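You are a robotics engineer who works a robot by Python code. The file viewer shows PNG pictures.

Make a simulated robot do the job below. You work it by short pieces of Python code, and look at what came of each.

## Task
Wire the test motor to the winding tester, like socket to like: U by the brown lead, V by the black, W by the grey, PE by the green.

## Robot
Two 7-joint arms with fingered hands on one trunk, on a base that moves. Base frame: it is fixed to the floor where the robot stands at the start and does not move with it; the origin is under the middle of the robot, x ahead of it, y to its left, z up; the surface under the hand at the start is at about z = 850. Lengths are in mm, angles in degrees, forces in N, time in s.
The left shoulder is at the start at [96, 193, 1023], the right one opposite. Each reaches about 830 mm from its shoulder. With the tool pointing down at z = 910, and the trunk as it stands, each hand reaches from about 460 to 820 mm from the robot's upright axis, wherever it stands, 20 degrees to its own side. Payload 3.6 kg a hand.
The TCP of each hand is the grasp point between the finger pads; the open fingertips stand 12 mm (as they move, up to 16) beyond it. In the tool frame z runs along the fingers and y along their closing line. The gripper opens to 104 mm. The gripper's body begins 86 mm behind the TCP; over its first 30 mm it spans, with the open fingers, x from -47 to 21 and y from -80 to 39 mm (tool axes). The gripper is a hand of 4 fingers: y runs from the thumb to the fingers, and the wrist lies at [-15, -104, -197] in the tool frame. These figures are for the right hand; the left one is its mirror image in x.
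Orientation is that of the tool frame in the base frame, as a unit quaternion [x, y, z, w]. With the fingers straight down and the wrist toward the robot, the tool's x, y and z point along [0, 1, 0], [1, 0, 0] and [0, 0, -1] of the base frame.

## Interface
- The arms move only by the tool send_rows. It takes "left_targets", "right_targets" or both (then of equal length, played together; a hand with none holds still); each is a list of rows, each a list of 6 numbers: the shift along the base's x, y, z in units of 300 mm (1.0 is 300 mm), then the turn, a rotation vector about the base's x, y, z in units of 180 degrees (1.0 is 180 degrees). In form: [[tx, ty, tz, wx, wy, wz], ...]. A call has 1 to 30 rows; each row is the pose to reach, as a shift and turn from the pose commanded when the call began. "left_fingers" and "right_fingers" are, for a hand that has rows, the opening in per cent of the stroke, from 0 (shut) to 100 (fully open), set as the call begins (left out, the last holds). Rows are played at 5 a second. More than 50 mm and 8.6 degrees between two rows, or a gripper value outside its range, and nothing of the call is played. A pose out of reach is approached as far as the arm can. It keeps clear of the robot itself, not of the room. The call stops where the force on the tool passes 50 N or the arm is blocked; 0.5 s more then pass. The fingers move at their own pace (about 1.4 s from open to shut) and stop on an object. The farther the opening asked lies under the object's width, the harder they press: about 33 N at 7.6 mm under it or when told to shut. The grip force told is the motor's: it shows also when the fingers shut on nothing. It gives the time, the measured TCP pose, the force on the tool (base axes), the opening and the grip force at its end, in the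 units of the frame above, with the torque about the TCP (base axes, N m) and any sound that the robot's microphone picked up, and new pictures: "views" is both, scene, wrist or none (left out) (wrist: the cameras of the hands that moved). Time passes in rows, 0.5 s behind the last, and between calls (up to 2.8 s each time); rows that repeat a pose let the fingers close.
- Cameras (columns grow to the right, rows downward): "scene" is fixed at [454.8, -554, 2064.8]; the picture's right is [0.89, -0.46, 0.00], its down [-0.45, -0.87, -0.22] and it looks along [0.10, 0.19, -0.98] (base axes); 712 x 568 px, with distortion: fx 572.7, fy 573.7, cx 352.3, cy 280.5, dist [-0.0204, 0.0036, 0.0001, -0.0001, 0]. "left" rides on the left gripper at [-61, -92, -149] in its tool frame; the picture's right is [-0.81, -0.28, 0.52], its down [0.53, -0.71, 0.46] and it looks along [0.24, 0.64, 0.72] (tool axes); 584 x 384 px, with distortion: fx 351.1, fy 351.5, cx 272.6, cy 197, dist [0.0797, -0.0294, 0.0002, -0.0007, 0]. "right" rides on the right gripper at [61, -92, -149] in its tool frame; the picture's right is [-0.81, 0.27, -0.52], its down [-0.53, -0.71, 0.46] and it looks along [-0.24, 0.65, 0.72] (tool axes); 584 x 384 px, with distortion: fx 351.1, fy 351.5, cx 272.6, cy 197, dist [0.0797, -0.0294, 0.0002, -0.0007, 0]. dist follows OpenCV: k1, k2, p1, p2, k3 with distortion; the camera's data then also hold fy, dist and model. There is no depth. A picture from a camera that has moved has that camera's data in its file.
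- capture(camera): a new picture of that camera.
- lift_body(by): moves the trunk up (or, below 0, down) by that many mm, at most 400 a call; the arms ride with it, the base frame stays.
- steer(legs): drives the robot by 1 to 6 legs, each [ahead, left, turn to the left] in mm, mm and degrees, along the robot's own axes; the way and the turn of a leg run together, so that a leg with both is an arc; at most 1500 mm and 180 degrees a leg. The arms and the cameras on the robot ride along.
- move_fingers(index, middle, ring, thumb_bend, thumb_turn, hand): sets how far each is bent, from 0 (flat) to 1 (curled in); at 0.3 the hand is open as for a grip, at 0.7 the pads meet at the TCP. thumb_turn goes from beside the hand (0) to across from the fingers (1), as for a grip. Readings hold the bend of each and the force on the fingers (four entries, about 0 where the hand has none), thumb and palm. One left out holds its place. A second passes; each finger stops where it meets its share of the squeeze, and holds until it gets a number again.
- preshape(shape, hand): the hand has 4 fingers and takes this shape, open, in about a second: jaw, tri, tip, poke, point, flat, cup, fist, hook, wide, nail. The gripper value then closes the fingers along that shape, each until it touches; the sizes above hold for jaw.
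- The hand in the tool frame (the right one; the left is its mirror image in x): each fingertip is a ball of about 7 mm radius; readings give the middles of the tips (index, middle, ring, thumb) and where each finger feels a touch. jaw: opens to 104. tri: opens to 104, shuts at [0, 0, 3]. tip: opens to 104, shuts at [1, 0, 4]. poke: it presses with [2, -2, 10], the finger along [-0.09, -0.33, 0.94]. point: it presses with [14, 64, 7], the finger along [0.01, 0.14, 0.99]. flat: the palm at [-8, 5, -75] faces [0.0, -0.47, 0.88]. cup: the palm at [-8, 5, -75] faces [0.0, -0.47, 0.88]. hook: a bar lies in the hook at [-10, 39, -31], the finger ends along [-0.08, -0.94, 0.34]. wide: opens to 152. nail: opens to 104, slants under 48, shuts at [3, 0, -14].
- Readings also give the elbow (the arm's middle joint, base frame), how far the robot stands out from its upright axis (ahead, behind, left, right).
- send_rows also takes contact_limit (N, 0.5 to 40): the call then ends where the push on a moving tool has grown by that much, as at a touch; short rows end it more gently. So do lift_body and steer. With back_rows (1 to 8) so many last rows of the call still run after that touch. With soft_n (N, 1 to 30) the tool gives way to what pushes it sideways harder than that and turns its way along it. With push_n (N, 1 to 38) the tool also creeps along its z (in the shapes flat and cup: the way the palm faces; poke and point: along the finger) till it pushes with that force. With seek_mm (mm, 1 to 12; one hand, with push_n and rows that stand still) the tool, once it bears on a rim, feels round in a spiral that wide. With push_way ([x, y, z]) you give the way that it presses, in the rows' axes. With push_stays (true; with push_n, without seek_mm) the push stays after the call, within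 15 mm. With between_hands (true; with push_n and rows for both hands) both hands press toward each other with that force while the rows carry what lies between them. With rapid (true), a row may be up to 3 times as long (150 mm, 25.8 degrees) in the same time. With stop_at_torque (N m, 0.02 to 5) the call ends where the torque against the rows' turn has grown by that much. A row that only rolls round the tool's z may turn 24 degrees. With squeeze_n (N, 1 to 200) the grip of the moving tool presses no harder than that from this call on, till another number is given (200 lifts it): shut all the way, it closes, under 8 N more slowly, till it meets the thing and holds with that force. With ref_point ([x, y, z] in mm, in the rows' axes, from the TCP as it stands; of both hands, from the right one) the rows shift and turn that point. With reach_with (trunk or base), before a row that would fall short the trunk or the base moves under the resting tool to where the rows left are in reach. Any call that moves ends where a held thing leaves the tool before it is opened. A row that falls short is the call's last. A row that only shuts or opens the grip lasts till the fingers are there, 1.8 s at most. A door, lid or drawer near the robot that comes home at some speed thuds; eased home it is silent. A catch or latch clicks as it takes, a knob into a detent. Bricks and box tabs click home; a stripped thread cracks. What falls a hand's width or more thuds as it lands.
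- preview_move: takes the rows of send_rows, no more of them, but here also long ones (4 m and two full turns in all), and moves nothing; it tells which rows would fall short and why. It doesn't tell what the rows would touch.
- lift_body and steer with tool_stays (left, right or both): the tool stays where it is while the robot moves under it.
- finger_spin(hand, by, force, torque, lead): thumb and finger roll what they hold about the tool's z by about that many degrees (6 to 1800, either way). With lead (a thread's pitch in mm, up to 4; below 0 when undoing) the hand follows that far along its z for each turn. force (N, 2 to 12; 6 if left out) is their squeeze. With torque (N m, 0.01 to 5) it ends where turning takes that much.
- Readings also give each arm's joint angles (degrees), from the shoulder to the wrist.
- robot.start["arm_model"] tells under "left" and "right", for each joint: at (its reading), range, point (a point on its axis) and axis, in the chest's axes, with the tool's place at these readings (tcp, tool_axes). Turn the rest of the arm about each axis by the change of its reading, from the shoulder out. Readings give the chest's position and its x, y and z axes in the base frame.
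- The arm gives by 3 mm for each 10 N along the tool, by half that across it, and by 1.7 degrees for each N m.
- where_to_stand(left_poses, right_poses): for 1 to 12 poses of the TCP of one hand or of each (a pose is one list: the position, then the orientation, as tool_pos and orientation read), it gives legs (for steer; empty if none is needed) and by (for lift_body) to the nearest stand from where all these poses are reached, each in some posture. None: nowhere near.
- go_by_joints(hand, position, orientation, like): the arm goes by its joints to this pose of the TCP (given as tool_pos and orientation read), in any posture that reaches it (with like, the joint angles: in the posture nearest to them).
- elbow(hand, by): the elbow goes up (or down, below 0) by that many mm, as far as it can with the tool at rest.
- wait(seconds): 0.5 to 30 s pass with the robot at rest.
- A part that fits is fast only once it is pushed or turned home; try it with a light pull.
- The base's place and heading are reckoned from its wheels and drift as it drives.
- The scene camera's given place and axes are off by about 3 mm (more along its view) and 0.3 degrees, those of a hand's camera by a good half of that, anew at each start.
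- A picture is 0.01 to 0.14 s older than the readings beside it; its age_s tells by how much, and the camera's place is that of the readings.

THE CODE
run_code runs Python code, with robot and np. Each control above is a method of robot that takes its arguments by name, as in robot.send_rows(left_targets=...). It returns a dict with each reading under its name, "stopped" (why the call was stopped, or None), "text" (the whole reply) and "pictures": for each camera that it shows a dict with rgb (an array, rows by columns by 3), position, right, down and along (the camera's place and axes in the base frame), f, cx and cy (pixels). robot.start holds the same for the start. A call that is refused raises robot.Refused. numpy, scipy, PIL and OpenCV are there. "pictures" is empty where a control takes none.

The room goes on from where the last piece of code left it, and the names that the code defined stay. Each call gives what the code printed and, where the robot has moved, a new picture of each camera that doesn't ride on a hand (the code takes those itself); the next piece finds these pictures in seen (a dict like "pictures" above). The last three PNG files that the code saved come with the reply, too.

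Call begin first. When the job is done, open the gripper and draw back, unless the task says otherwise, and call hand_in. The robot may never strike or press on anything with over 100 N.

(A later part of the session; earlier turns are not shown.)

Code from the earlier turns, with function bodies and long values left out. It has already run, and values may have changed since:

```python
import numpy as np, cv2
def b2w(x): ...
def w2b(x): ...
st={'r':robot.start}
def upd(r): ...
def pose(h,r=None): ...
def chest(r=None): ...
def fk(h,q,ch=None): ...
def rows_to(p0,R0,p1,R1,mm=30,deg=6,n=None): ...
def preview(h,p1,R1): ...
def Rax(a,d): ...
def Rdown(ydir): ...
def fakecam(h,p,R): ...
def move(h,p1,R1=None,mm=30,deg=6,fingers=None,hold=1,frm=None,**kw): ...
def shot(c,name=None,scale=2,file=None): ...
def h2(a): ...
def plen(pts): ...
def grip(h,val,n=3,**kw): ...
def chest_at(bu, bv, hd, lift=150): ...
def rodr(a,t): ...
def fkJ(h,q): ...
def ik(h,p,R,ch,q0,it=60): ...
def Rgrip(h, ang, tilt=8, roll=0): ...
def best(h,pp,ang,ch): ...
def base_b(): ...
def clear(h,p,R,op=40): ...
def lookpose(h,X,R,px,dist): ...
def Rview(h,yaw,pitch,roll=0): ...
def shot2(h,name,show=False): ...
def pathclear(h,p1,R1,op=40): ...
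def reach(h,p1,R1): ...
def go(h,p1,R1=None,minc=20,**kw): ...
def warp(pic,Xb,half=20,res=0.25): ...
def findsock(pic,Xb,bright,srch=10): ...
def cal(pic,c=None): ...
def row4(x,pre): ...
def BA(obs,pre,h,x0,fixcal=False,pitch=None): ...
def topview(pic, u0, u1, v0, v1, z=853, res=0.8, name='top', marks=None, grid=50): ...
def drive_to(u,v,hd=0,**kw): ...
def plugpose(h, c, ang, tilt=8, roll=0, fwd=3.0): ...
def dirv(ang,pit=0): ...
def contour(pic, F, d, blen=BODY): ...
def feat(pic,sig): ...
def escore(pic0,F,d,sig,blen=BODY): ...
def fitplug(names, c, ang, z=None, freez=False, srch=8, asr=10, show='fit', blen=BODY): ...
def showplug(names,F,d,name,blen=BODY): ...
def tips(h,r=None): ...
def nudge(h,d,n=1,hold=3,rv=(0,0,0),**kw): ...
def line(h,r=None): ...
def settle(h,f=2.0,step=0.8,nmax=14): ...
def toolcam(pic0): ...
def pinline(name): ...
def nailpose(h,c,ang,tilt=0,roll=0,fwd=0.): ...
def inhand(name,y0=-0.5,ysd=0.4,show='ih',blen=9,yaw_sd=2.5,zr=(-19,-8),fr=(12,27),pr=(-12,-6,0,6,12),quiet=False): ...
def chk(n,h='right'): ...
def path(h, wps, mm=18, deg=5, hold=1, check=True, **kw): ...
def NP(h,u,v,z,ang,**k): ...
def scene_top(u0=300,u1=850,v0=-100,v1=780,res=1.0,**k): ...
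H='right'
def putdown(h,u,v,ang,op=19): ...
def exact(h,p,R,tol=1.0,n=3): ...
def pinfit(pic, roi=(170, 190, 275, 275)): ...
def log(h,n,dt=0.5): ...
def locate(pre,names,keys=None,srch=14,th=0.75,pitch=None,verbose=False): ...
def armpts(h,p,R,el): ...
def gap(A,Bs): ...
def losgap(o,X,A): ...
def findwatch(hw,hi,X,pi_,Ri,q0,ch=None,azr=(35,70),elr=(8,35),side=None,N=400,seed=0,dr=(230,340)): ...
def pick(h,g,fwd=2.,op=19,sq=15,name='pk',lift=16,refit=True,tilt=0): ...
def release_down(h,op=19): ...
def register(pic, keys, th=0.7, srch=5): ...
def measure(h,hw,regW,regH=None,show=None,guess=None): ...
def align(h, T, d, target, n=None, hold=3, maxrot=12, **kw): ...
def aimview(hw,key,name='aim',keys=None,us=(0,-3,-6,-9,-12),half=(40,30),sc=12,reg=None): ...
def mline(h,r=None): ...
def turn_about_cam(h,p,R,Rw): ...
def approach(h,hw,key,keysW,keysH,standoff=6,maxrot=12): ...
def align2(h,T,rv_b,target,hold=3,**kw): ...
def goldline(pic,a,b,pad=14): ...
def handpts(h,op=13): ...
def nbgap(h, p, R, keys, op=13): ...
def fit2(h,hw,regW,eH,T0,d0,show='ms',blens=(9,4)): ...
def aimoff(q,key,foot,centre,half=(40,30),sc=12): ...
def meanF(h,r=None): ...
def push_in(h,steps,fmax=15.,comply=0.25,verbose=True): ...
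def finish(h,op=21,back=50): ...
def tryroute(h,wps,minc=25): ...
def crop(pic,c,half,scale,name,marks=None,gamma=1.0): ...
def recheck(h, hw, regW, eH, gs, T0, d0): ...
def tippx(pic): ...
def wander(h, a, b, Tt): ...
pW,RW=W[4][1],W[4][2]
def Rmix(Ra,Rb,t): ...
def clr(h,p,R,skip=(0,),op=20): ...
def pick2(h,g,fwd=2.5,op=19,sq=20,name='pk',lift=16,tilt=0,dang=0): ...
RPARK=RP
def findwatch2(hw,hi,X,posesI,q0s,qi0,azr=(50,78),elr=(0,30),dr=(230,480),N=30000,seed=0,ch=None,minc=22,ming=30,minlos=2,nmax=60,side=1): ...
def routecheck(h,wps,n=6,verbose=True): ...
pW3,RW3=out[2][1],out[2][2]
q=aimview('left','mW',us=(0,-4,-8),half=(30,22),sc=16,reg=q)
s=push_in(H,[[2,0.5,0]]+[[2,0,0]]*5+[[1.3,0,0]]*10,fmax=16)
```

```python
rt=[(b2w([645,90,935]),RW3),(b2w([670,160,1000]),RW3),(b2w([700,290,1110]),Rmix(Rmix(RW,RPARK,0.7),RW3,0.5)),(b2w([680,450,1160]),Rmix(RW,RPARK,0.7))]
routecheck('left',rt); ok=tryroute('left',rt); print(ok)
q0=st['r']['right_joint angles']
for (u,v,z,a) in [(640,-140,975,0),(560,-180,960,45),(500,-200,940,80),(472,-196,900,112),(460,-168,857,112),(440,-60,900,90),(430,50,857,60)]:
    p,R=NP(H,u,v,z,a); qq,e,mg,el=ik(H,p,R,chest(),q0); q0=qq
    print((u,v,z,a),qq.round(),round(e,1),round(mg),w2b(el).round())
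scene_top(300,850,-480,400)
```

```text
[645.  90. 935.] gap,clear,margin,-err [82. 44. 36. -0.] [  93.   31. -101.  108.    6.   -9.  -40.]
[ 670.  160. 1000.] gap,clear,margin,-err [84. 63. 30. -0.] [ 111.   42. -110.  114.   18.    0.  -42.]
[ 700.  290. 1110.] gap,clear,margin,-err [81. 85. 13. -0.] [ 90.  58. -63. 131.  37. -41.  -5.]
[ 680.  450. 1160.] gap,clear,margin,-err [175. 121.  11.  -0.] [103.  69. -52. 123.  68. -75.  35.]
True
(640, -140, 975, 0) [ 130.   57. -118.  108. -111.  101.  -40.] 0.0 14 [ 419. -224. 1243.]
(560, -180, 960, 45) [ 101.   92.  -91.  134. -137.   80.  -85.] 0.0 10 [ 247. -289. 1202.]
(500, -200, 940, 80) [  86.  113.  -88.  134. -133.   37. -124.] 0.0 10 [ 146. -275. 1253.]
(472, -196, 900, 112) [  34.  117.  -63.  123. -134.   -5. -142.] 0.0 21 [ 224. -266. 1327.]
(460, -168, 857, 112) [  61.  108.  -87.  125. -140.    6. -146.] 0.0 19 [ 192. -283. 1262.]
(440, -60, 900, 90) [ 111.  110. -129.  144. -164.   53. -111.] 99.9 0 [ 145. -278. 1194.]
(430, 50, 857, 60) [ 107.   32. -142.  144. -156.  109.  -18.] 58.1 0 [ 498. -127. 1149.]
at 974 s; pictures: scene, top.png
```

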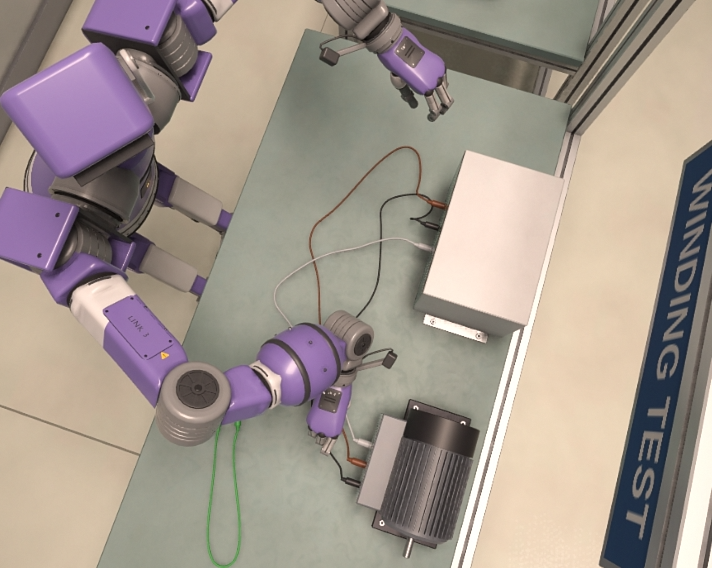

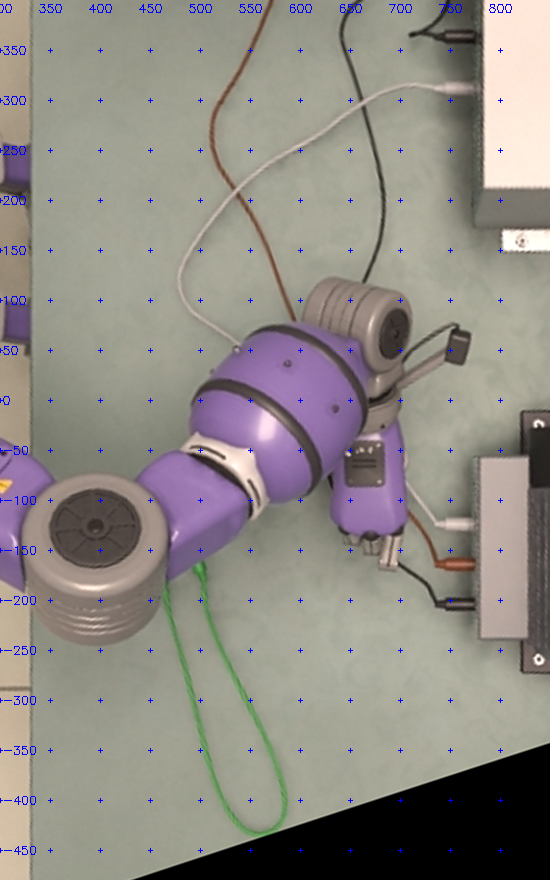

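```python
print(st['r']['trunk travel left (down, up)'], w2b(chest()[0]), w2b(chest_at(171.4,215.6,0,187)[0]))
WP=[(640,-140,975,0),(560,-180,960,45),(500,-200,940,80),(472,-196,900,112),(460,-168,857,112),(435,-110,890,70),(420,-50,857,20),(498,-154,857,112),(560,-120,910,60)]
for lift in (187,260,330):
    ch=chest() if lift==187 else chest_at(171.4,215.6,0,lift); q0=st['r']['right_joint angles']; print(lift)
    for (u,v,z,a) in WP:
        p,R=NP(H,u,v,z,a); qq,e,mg,el=ik(H,p,R,ch,q0); q0=qq
        print('  ',(u,v,z,a),qq.round(),round(e,1),round(mg),w2b(el).round())
```

```text
[-438.0, 98.0] [ 210.75  216.03 1215.  ] [ 217.19  215.6  1211.85]
187
   (640, -140, 975, 0) [ 130.   57. -118.  108. -111.  101.  -40.] 0.0 14 [ 419. -224. 1243.]
   (560, -180, 960, 45) [ 101.   92.  -91.  134. -137.   80.  -85.] 0.0 10 [ 247. -289. 1202.]
   (500, -200, 940, 80) [  86.  113.  -88.  134. -133.   37. -124.] 0.0 10 [ 146. -275. 1253.]
   (472, -196, 900, 112) [  34.  117.  -63.  123. -134.   -5. -142.] 0.0 21 [ 224. -266. 1327.]
   (460, -168, 857, 112) [  61.  108.  -87.  125. -140.    6. -146.] 0.0 19 [ 192. -283. 1262.]
   (435, -110, 890, 70) [ 107.  110. -128.  144. -164.   61.  -92.] 78.5 0 [ 142. -277. 1200.]
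   (420, -50, 857, 20) [ 103.   56. -132.  144. -143.  109.   -6.] 36.8 0 [ 413. -224. 1149.]
   (498, -154, 857, 112) [  50.  103.  -72.  123. -137.   11. -145.] 0.0 21 [ 220. -287. 1248.]
   (560, -120, 910, 60) [  79.   86.  -80.  136. -149.   73.  -86.] 0.0 8 [ 274. -286. 1182.]
260
   (640, -140, 975, 0) [ 115.   54. -116.  103. -117.   96.  -38.] 0.0 19 [ 426. -215. 1273.]
   (560, -180, 960, 45) [  90.   87.  -95.  128. -147.   74.  -78.] 0.0 16 [ 265. -287. 1253.]
   (500, -200, 940, 80) [  95.  105. -109.  128. -150.   35. -115.] 0.0 14 [ 166. -285. 1281.]
   (472, -196, 900, 112) [  41.  103.  -73.  116. -138.   -0. -146.] 0.0 26 [ 216. -287. 1319.]
   (460, -168, 857, 112) [  99.   99. -130.  116. -150.    7. -143.] 0.0 14 [ 194. -289. 1262.]
   (435, -110, 890, 70) [  70.   93. -108.  144. -164.   63.  -71.] 103.8 0 [ 226. -290. 1259.]
   (420, -50, 857, 20) [  89.   53. -129.  137. -151.  104.   -8.] 0.0 7 [ 406. -211. 1176.]
   (498, -154, 857, 112) [  81.   92. -110.  114. -155.   10. -133.] 0.0 9 [ 232. -290. 1257.]
   (560, -120, 910, 60) [  77.   80.  -93.  128. -159.   68.  -79.] 0.0 5 [ 292. -279. 1224.]
330
   (640, -140, 975, 0) [ 100.   50. -113.   93. -122.   90.  -37.] 0.0 25 [ 429. -198. 1300.]
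   (560, -180, 960, 45) [  79.   79.  -99.  118. -155.   68.  -71.] 0.0 9 [ 285. -278. 1295.]
   (500, -200, 940, 80) [  86.   94. -117.  118. -164.   31.  -93.] 24.1 0 [ 209. -290. 1328.]
   (472, -196, 900, 112) [  83.   91. -120.  104. -139.   -0. -149.] 1.0 23 [ 219. -290. 1321.]
   (460, -168, 857, 112) [ -13.   79.  -23.  103. -146.    6. -152.] 0.0 18 [ 195. -281. 1265.]
   (435, -110, 890, 70) [ -21.   15.   16.  129. -164.   57. -159.] 32.4 0 [  43.  -67. 1092.]
   (420, -50, 857, 20) [  76.   48. -126.  123. -155.   97.   -9.] 0.0 9 [ 391. -194. 1206.]
   (498, -154, 857, 112) [  16.   78.  -49.  101. -145.    9. -150.] 0.0 19 [ 226. -278. 1256.]
   (560, -120, 910, 60) [  35.   69.  -57.  116. -164.   65.  -87.] 17.6 0 [ 266. -259. 1216.]
at 974 s; pictures: none, as the robot has not moved
```

```python
q0=st['r']['right_joint angles']
for (u,v,z,a) in [(640,-150,975,-10),(540,-140,950,-60),(487,-126,900,-68),(498,-154,857,-68),(540,-200,890,-120),(590,-240,857,-160),(590,-240,930,-160),(580,-240,930,-70),(560,-250,900,20),(590,-240,857,20),(500,-160,930,-40),(460,-168,857,-68),(440,-80,890,-120),(430,0,857,-160),(430,0,857,-145)]:
    p,R=NP(H,u,v,z,a); qq,e,mg,el=ik(H,p,R,chest(),q0); q0=qq
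    print('  ',(u,v,z,a),qq.round(),round(e,1),round(mg),w2b(el).round())
ch=chest_at(130,563,0,180); q0=[120,50,-115,90,-110,85,-50]
for (u,v,z,a,ro) in [(430,0,857,20,0),(430,0,857,35,0),(430,30,857,35,0),(560,150,920,10,0),(690,247,903,0,25),(756,247,903,0,25)]:
    p,R=NP(H,u,v,z,a,roll=ro); qq,e,mg,el=ik(H,p,R,ch,q0); q0=qq
    print('T ',(u,v,z,a),qq.round(),round(e,1),round(mg),w2b(el).round())
r=grip(H,19,2)
r=path(H,[NP(H,640,-150,975,-10),NP(H,540,-130,950,-60),NP(H,480,-110,905,-68)],hold=3); line(H); print(st['r']['right_joint angles'])
shot2(H,'n0',True)
g2=fitplug(['n0'],(498,-154),112,asr=10,srch=10,show='fit2'); g1=fitplug(['n0'],(460,-168),112,asr=10,srch=10,show='fit1')
```

```text
(640, -150, 975, -10) [ 131.   55. -120.  103. -105.  102.  -34.] 0.0 13 [ 426. -217. 1248.]
   (540, -140, 950, -60) [ 129.   60. -122.  105.  -80.  105.   12.] 0.0 10 [ 404. -235. 1236.]
   (487, -126, 900, -68) [ 117.   66. -116.  113.  -83.  101.   25.] 0.0 14 [ 382. -250. 1200.]
   (498, -154, 857, -68) [ 109.   65. -114.  105.  -88.   98.   18.] 0.0 17 [ 382. -249. 1179.]
   (540, -200, 890, -120) [ 109.   68. -107.   78.  -65.   97.   37.] 0.0 18 [ 371. -255. 1183.]
   (590, -240, 857, -160) [ 97.  62. -98.  50. -51.  90.  49.] 0.0 25 [ 391. -239. 1151.]
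   (590, -240, 930, -160) [108.  68. -99.  58. -52.  95.  57.] 0.0 20 [ 372. -255. 1185.]
   (580, -240, 930, -70) [ 123.   60. -120.   79.  -84.  105.   -4.] 0.0 10 [ 406. -235. 1218.]
   (560, -250, 900, 20) [  96.   87.  -96.  119. -139.   82.  -66.] 0.0 25 [ 271. -287. 1190.]
   (590, -240, 857, 20) [  91.   79.  -95.  111. -142.   80.  -63.] 0.0 22 [ 311. -276. 1168.]
   (500, -160, 930, -40) [ 125.   70. -120.  120.  -97.  107.    1.] 0.0 8 [ 362. -260. 1215.]
   (460, -168, 857, -68) [ 105.   73. -111.  112.  -92.   98.   19.] 0.0 17 [ 345. -266. 1176.]
   (440, -80, 890, -120) [ 96.  78. -95. 117. -70.  86.  64.] 0.0 27 [ 318. -275. 1174.]
   (430, 0, 857, -160) [ 79.  80. -88. 126. -76.  54. 101.] 0.0 18 [ 296. -279. 1161.]
   (430, 0, 857, -145) [ 78.  75. -83. 124. -75.  65.  92.] 0.0 20 [ 317. -271. 1145.]
T  (430, 0, 857, 20) [  84.  104.  -96.  116. -146.   58.  -69.] 0.0 18 [ 152.   61. 1220.]
T  (430, 0, 857, 35) [  83.  108.  -98.  116. -150.   45.  -79.] 0.0 14 [ 136.   64. 1230.]
T  (430, 30, 857, 35) [  83.  107.  -98.  121. -153.   50.  -75.] 0.0 11 [ 139.   64. 1228.]
T  (560, 150, 920, 10) [ 109.   75. -100.  117. -130.   98.  -54.] 0.0 17 [ 304.   77. 1178.]
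T  (690, 247, 903, 0) [ 113.   51.  -99.   80. -101.   84.  -58.] 0.0 31 [ 415.  148. 1177.]
T  (756, 247, 903, 0) [112.  37. -99.  55. -98.  82. -70.] 0.0 33 [ 461.  206. 1171.]
p [ 478.69 -108.54  890.6 ] F [-0.64  0.21  0.7 ] w 19.9 g 0.1 ff [0.0, 0.0, 0.0, 0.0, 0.0, 0.1] 
[123.3, 63.9, -123.0, 116.4, -80.4, 98.0, 28.4]
plug [ 499.85 -157.42  857.    110.07] score 4.33
plug [ 461.85 -171.15  857.    110.23] score 4.16
at 980 s; pictures: scene, n0.png, fit2.png, fit1.png
```

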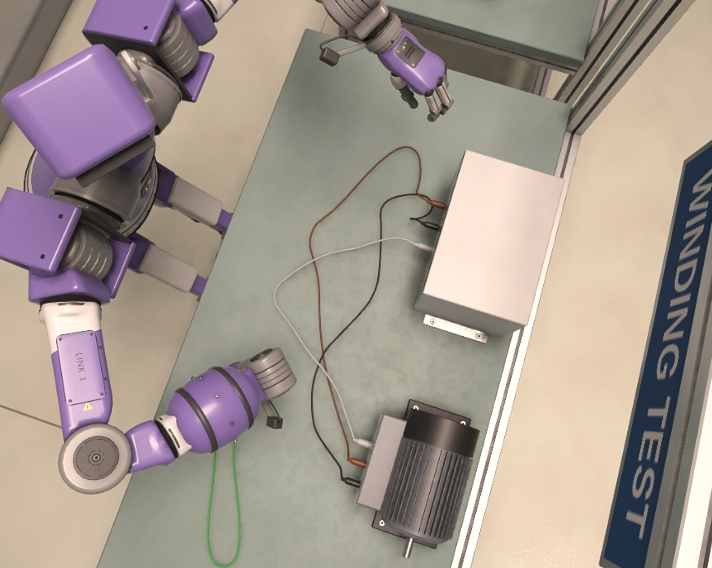

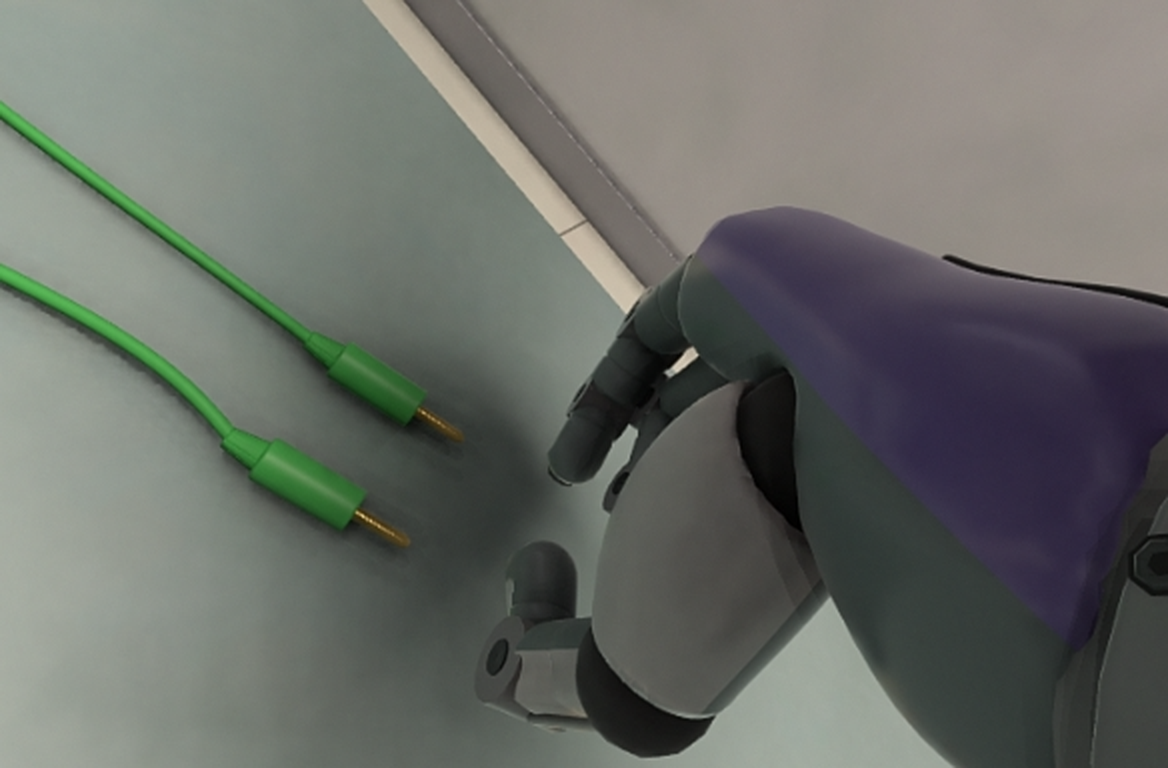

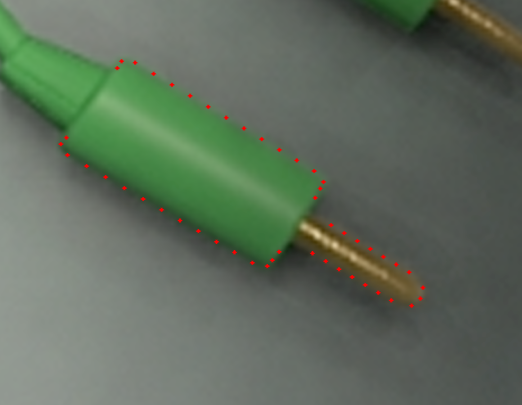

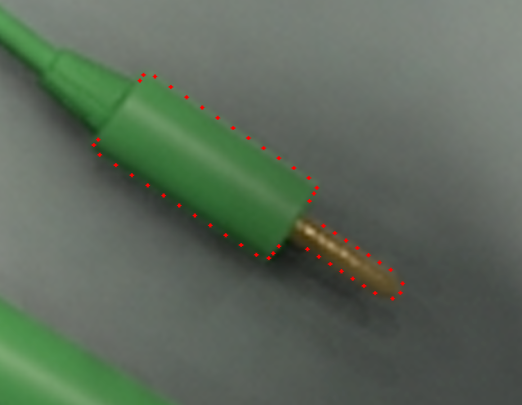

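```python
r=grip(H,50,6); line(H); print(st['r']['right_fingertips'], st['r']['right_bend'])
ft=np.array(st['r']['right_fingertips'])
Rr=Rgrip(H,g2[3]-180,0,0); lat=Rr[:,1]; print(w2b(lat))
mid=b2w(g2[:3])+lat*19
zlow=max(ft[0,2],ft[3,2])
pD=mid-Rr@np.array([ft[0,0],ft[0,1],0]); pD[2]=851+7+1.5+zlow; print(w2b(pD))
r=path(H,[(pD+[0,0,22],Rr)],hold=3,mm=10,contact_limit=4); exact(H,pD+[0,0,22],Rr); line(H)
pic=shot2(H,'n1',True); print([w2b(b2w(x)) for x in tips(H)])
```

```text
p [ 478.9  -108.61  890.7 ] F [-0.29  0.56  0.1 ] w 51.8 g 0.2 ff [0.0, 0.0, 0.0, 0.1, 0.0, 0.0] 
[[0.2, 32.9, -10.9], [-8.4, -3.7, -46.9], [-25.4, -7.5, -55.8], [0.2, -33.7, -11.5]] [0.56, 0.93, 0.95, 0.38, 1.0]
[-0.94 -0.34  0.  ]
[ 512.84 -152.46  848.6 ]
p [ 513.3 -152.5  870.6] F [ 0.57 -0.56  1.5 ] w 51.8 g 0.1 ff [0.1, 0.1, 0.0, 0.0, 0.0, 0.0] 
[array([ 482.26, -163.68,  881.5 ]), array([ 513.79, -143.21,  917.5 ]), array([ 511.62, -125.92,  926.4 ]), array([ 544.94, -141.16,  882.1 ])]
at 987 s; pictures: scene, n1.png
```

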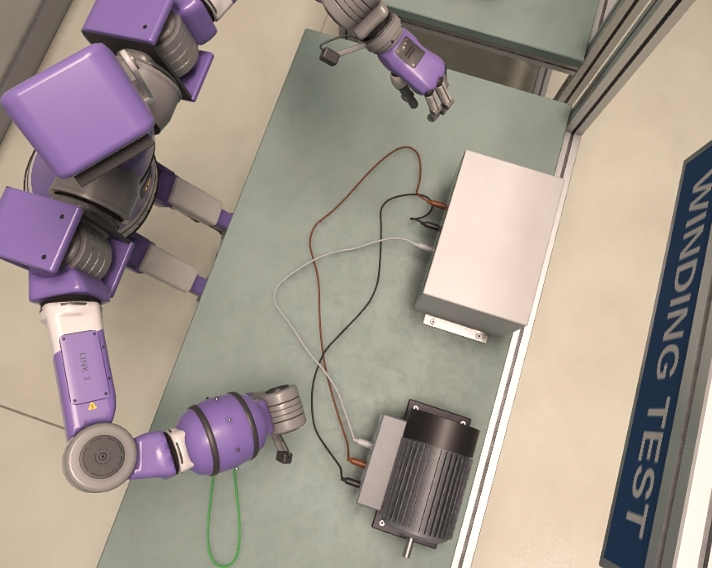

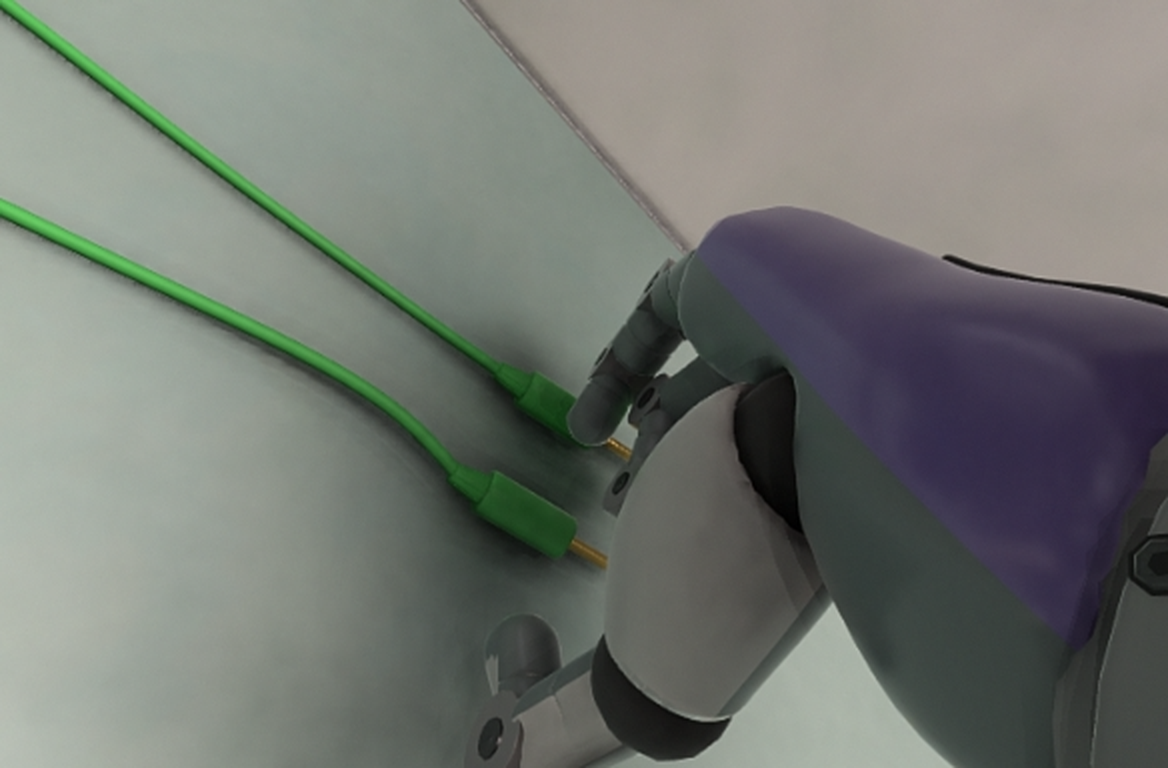

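```python
r=nudge(H,[0,0,-21.5],n=7,hold=2,contact_limit=3); line(H); print(tips(H)[[0,3]], r.get('right_touch'))
shot2(H,'n2',True)
if not r['stopped']:
    r=nudge(H,-w2b(lat)*28,n=7,hold=2,contact_limit=3); line(H); print(tips(H)[[0,3]], r.get('right_touch'))
    r=nudge(H,w2b(lat)*4+[0,0,4],n=1,hold=0)
    r=nudge(H,[-10,28,30],n=4,hold=3)
    shot2(H,'n3',True)
```

```text
p [ 511.4  -153.58  850.4 ] F [-0.08  1.06  0.9 ] w 51.8 g 0.0 ff [0.9, 0.1, 0.0, 0.1, 0.1, 0.0] 
[[ 480.5  -164.9   861.3 ]
 [ 543.18 -142.37  861.9 ]] [[-0.7, 49.9, -12.1], None, None, None]
p [ 536.85 -144.66  848.  ] F [ 0.28 -0.14 -0.4 ] w 51.3 g 0.0 ff [0.1, 0.0, 0.0, 0.0, 0.0, 0.1] 
[[ 505.95 -155.98  858.9 ]
 [ 568.63 -133.45  859.5 ]] None
at 994 s; pictures: scene, n2.png, n3.png
```

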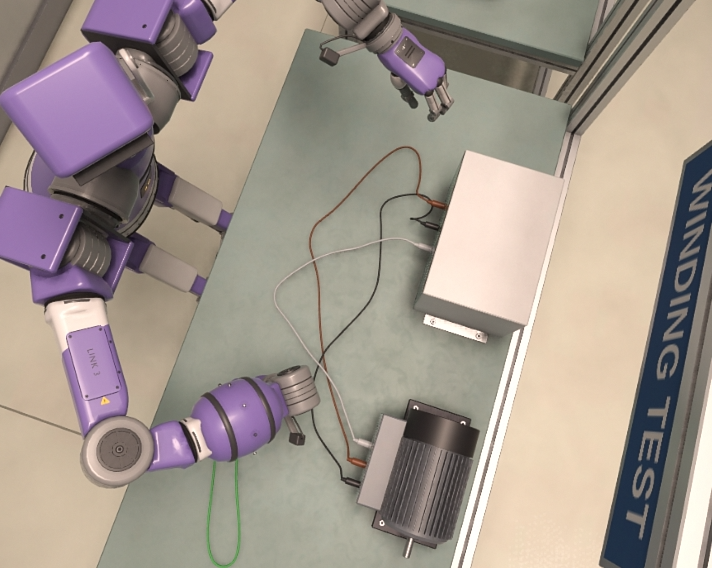

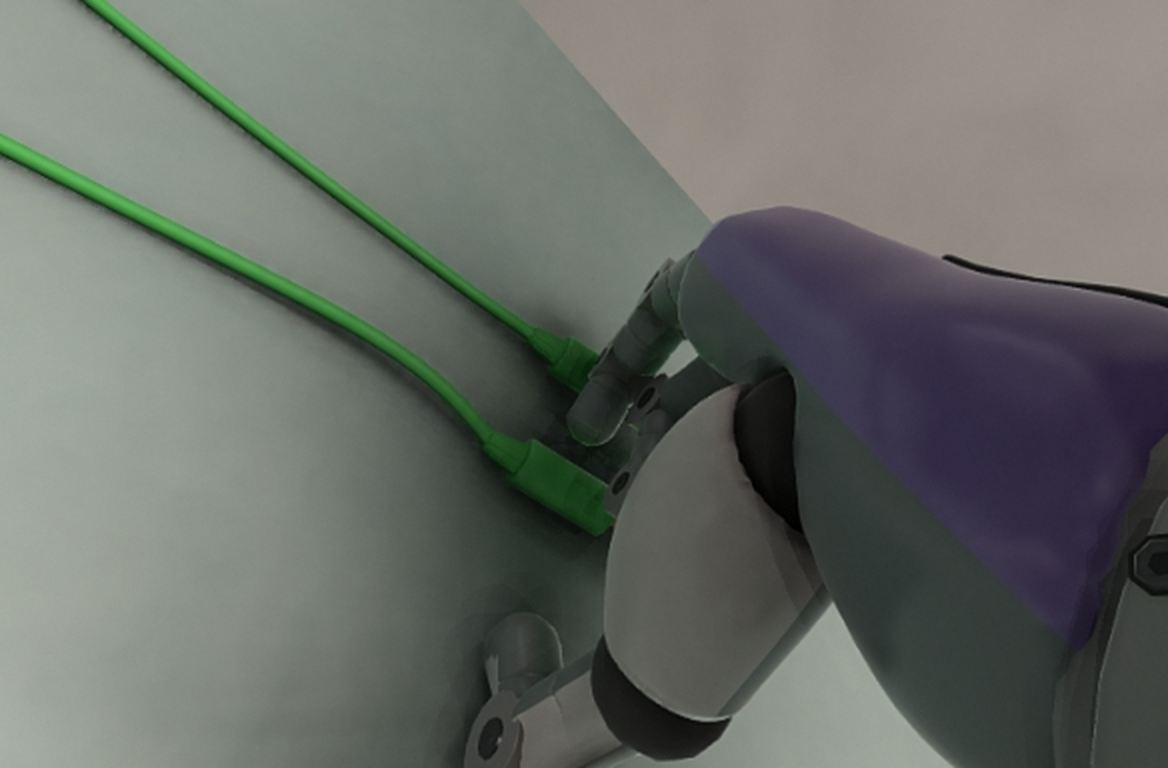

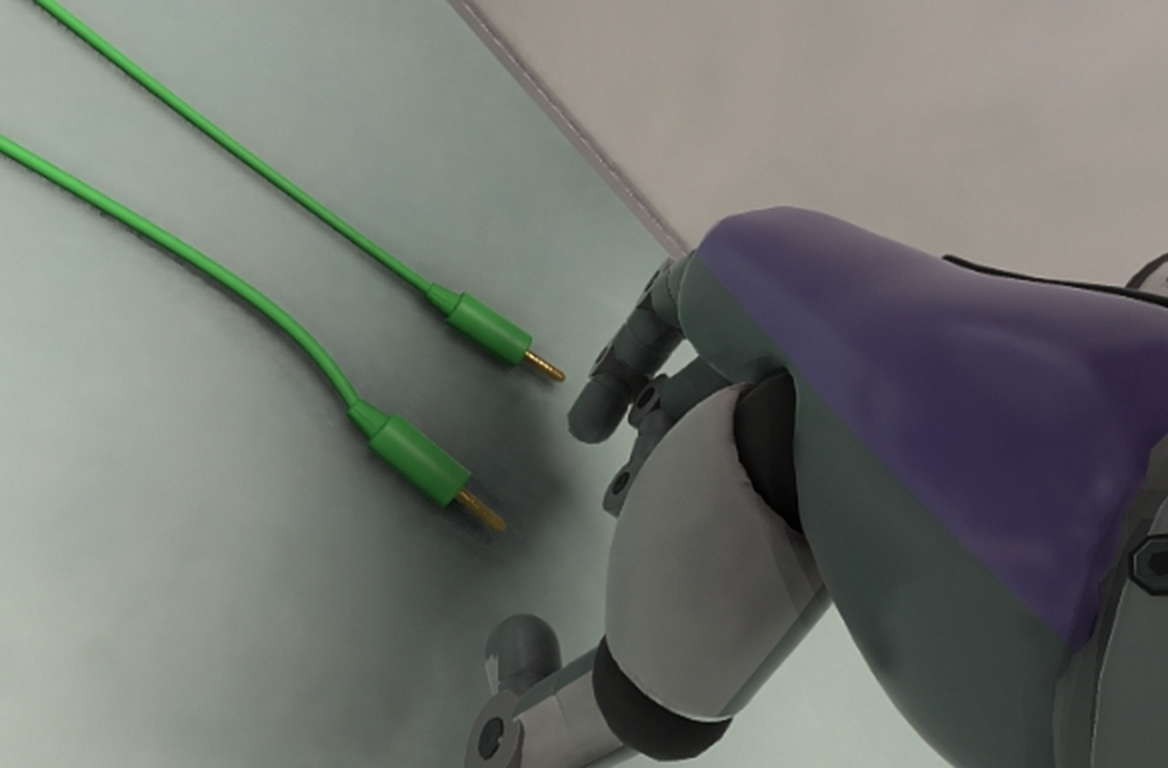

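```python
g1=fitplug(['n3'],g1[:2],110,asr=5,srch=4,show=None); g2=fitplug(['n3'],(520,-150),95,asr=15,srch=10,show='fit2')
def pickrev(h,g,op=19,sq=15,lift=16,name='pk'):
    r=grip(h,op,5)
    R=Rgrip(h,g[3]-180,0,0); p=b2w(g[:3])-R@np.array([2.4,0,-13.])
    r=path(h,[(p+[0,0,28]-R[:,0]*14,R)],hold=3,mm=12)
    if r is None: return None
    shot2(h,name+'0'); g=fitplug([name+'0'],g,g[3],srch=2,asr=0,show=name+'f'); R=Rgrip(h,g[3]-180,0,0); p=b2w(g[:3])-R@np.array([2.4,0,-13.])
    move(h,p+[0,0,14],R,mm=6,hold=2); exact(h,p+[0,0,14],R)
    r=move(h,p+[0,0,3],R,mm=4,hold=2,contact_limit=4)
    r=settle(h,1.5,step=1.0,nmax=8); line(h); print('   tipz',tips(h)[[0,3],2],r.get(h+'_touch'),'off',R.T@(pose(h)[0]-p))
    if tips(h)[[0,3],2].max()>861.5: print('tips too high'); shot2(h,name+'1',True); return None
    r=grip(h,0,10,squeeze_n=5,push_n=3,push_way=[0,0,-1])
    r=nudge(h,[0,0,lift],n=2,hold=1); line(h)
    if r[h+'_width']<3: print('nothing held'); return None
    r=grip(h,0,6,squeeze_n=sq); line(h); print('   ',r.get(h+'_touch'))
    shot2(h,name+'2',True); return g
if abs(g2[0]-520)<12: gg=pickrev(H,g2)
```

```text
plug [ 459.7  -170.37  857.    110.17] score 4.32
plug [ 515.83 -151.6   857.     99.95] score 4.11
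plug [ 516.58 -151.23  857.     99.95] score 3.14
p [ 515.16 -147.18  843.6 ] F [ 0.36 -0.49  1.3 ] w 20.2 g 0.0 ff [2.4, 0.0, 0.1, 0.0, 0.0, 0.0] 
   tipz [857.42 859.29] [[6.2, 13.9, -6.9], None, None, None] off [-1.83  0.7   0.4 ]
p [ 515.53 -148.81  858.4 ] F [-0.15  0.99 -0.3 ] w 8.5 g 5.3 ff [3.7, 0.1, 0.0, 0.0, 3.5, 0.0] 
p [ 515.53 -148.81  858.1 ] F [ 0.14  0.57 -0.2 ] w 7.7 g 15.3 ff [13.0, 0.1, 0.0, 0.1, 12.4, 0.0] 
    [[3.0, 5.4, -13.1], None, None, [2.8, -7.2, -13.6]]
at 1013 s; pictures: scene, fit2.png, pkf.png, pk2.png
```

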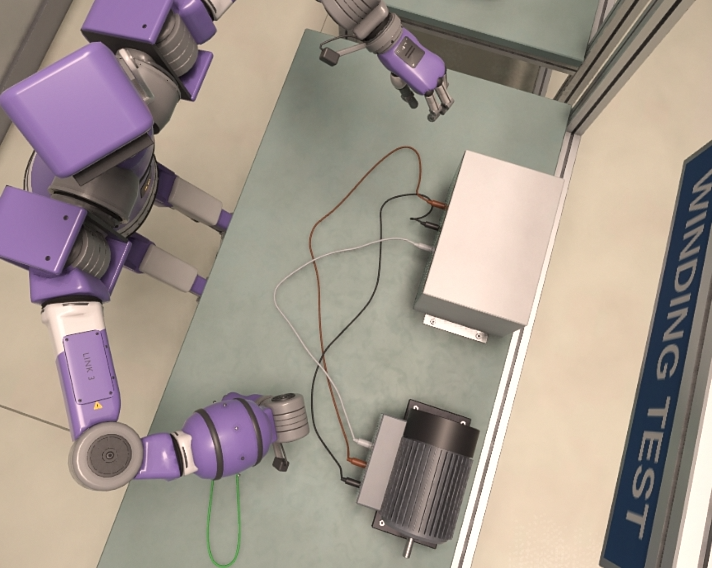

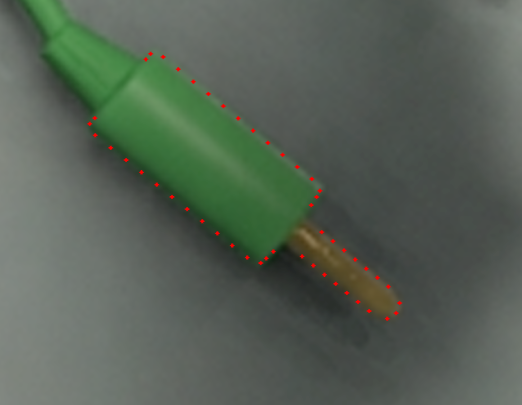

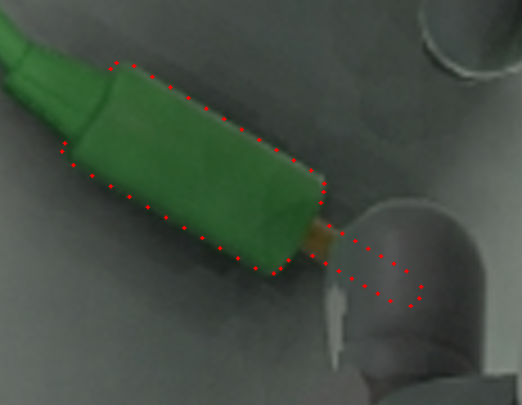

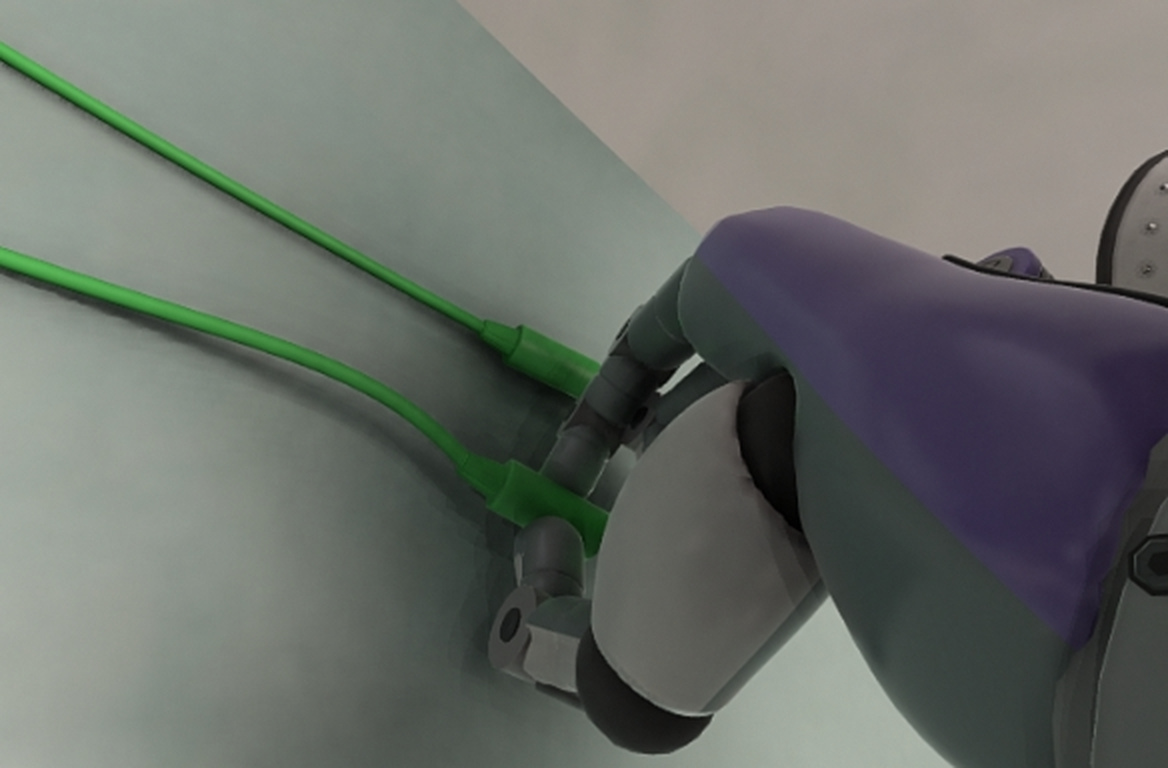

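```python
r=path(H,[NP(H,525,-160,880,-85),NP(H,560,-195,880,-125),NP(H,590,-220,875,-155)],mm=12,deg=4); line(H)
putdown(H,590,-220,-155)
r=path(H,[NP(H,540,-180,935,-110),NP(H,450,-140,905,-70)],hold=3); line(H)
shot2(H,'n4',True); g1=fitplug(['n4'],g1[:2],110,asr=10,srch=6,show='fit1')
scene_top(300,850,-480,400)
```

```text
p [ 592.01 -219.07  860.1 ] F [ 0.21  0.78 -0.5 ] w 7.7 g 15.3 ff [13.0, 0.0, 0.0, 0.1, 12.5, 0.0] 
p [ 591.81 -219.42  844.5 ] F [-0.7  -0.57  1.  ] w 6.9 g 15.2 ff [13.1, 0.0, 0.0, 0.0, 12.5, 0.0] 
p [ 591.81 -219.42  844.6 ] F [ 0.43 -0.7  -0.2 ] w 20.1 g 0.1 ff [0.1, 0.1, 0.0, 0.0, 0.1, 0.0] 
p [ 450.31 -138.13  892.5 ] F [-0.43  0.28  0.  ] w 20.1 g 0.1 ff [0.1, 0.0, 0.0, 0.1, 0.0, 0.0] 
plug [ 461.78 -170.33  857.    110.01] score 4.19
at 1032 s; pictures: scene, n4.png, fit1.png, top.png
```

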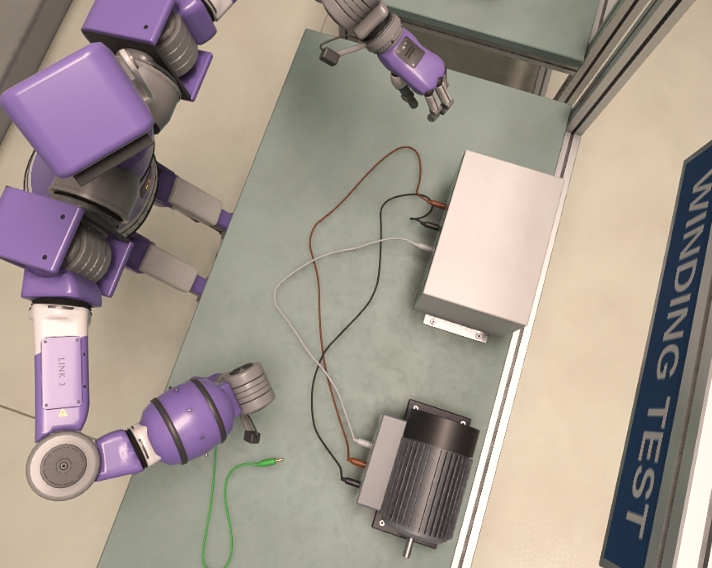

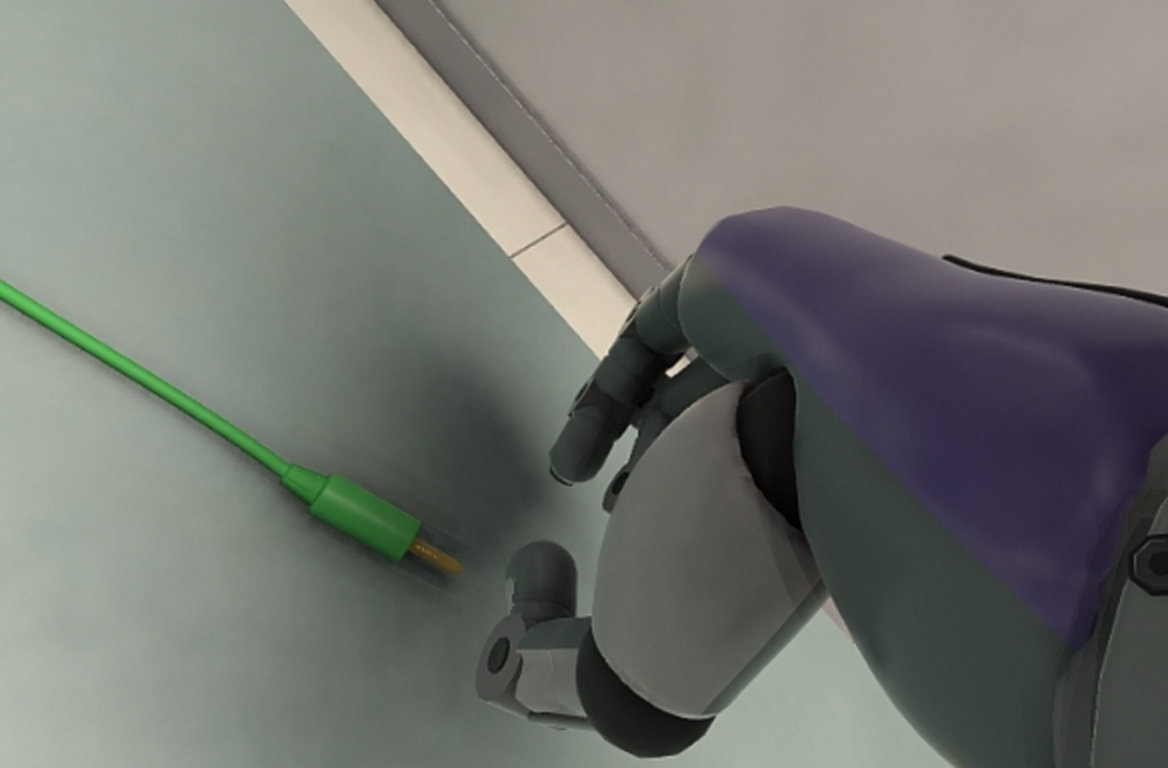

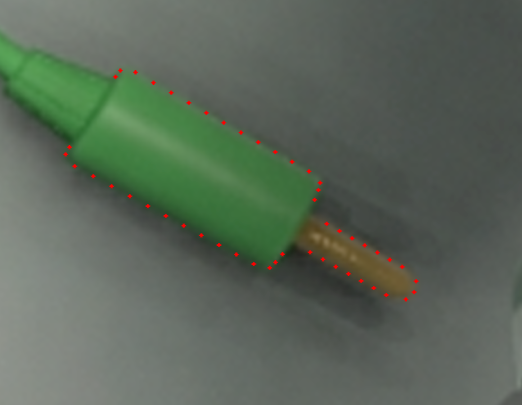

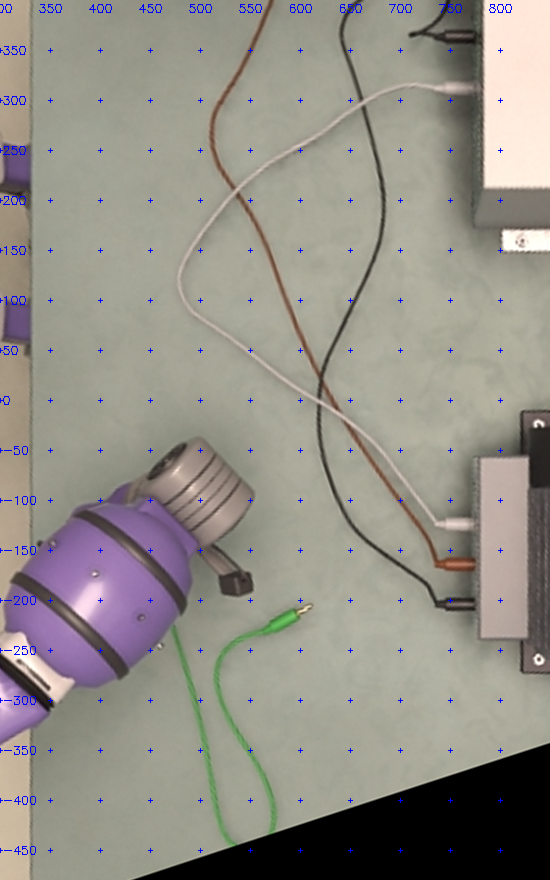

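```python
gg=pickrev(H,g1)
if gg is not None:
    r=path(H,[NP(H,455,-140,880,-75),NP(H,445,-60,880,-110),NP(H,460,-10,875,-155)],mm=12,deg=4); line(H)
    if r is not None:
        putdown(H,460,-10,-155)
        r=path(H,[NP(H,500,-90,945,-100),NP(H,545,-180,945,-30),NP(H,560,-233,902,25)],hold=3); line(H); print(st['r']['right_joint angles'])
        shot2(H,'n5',True); g2=fitplug(['n5'],(586,-220),27,asr=10,srch=8,show='fit2')
scene_top(300,850,-480,400)
```

```text
plug [ 459.77 -169.58  857.    109.16] score 3.24
p [ 459.27 -168.11  842.9 ] F [-1.2  -0.08  2.2 ] w 20.7 g 0.1 ff [1.9, 0.0, 0.1, 0.0, 0.0, 0.0] 
   tipz [856.7  857.38] [[5.5, 12.9, -7.6], None, None, None] off [ 0.84 -0.01  1.1 ]
p [ 457.29 -168.55  856.9 ] F [-0.35 -0.07 -0.4 ] w 8.8 g 5.2 ff [4.0, 0.0, 0.0, 0.1, 3.9, 0.1] 
p [ 457.22 -168.62  856.8 ] F [ 0.49  0.22 -0.5 ] w 7.1 g 14.7 ff [12.5, 0.0, 0.0, 0.0, 12.5, 0.1] 
    [[5.7, 4.2, -13.9], None, None, [3.1, -7.5, -15.5]]
p [464.17  -8.89 862.5 ] F [-0.56 -0.29  0.3 ] w 6.8 g 15.1 ff [13.9, 0.0, 0.0, 0.0, 14.1, 0.0] 
p [462.26  -9.4  843.8 ] F [ 0.29 -1.13  2.6 ] w 6.8 g 14.9 ff [14.7, 0.0, 0.0, 0.0, 15.5, 0.0] 
p [462.26  -9.12 844.3 ] F [-0.21 -0.21  2.  ] w 20.1 g 0.0 ff [1.7, 0.0, 0.0, 0.0, 0.0, 0.0] 
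p [ 557.07 -233.51  888.3 ] F [ 0.08 -0.49 -0.4 ] w 21.0 g 0.2 ff [0.0, 0.0, 0.1, 0.0, 0.1, 0.0] 
[121.9, 86.6, -123.2, 122.0, -140.3, 80.3, -66.6]
plug [ 594.09 -216.08  857.     23.8 ] score 3.56
at 1072 s; pictures: scene, n5.png, fit2.png, top.png
```

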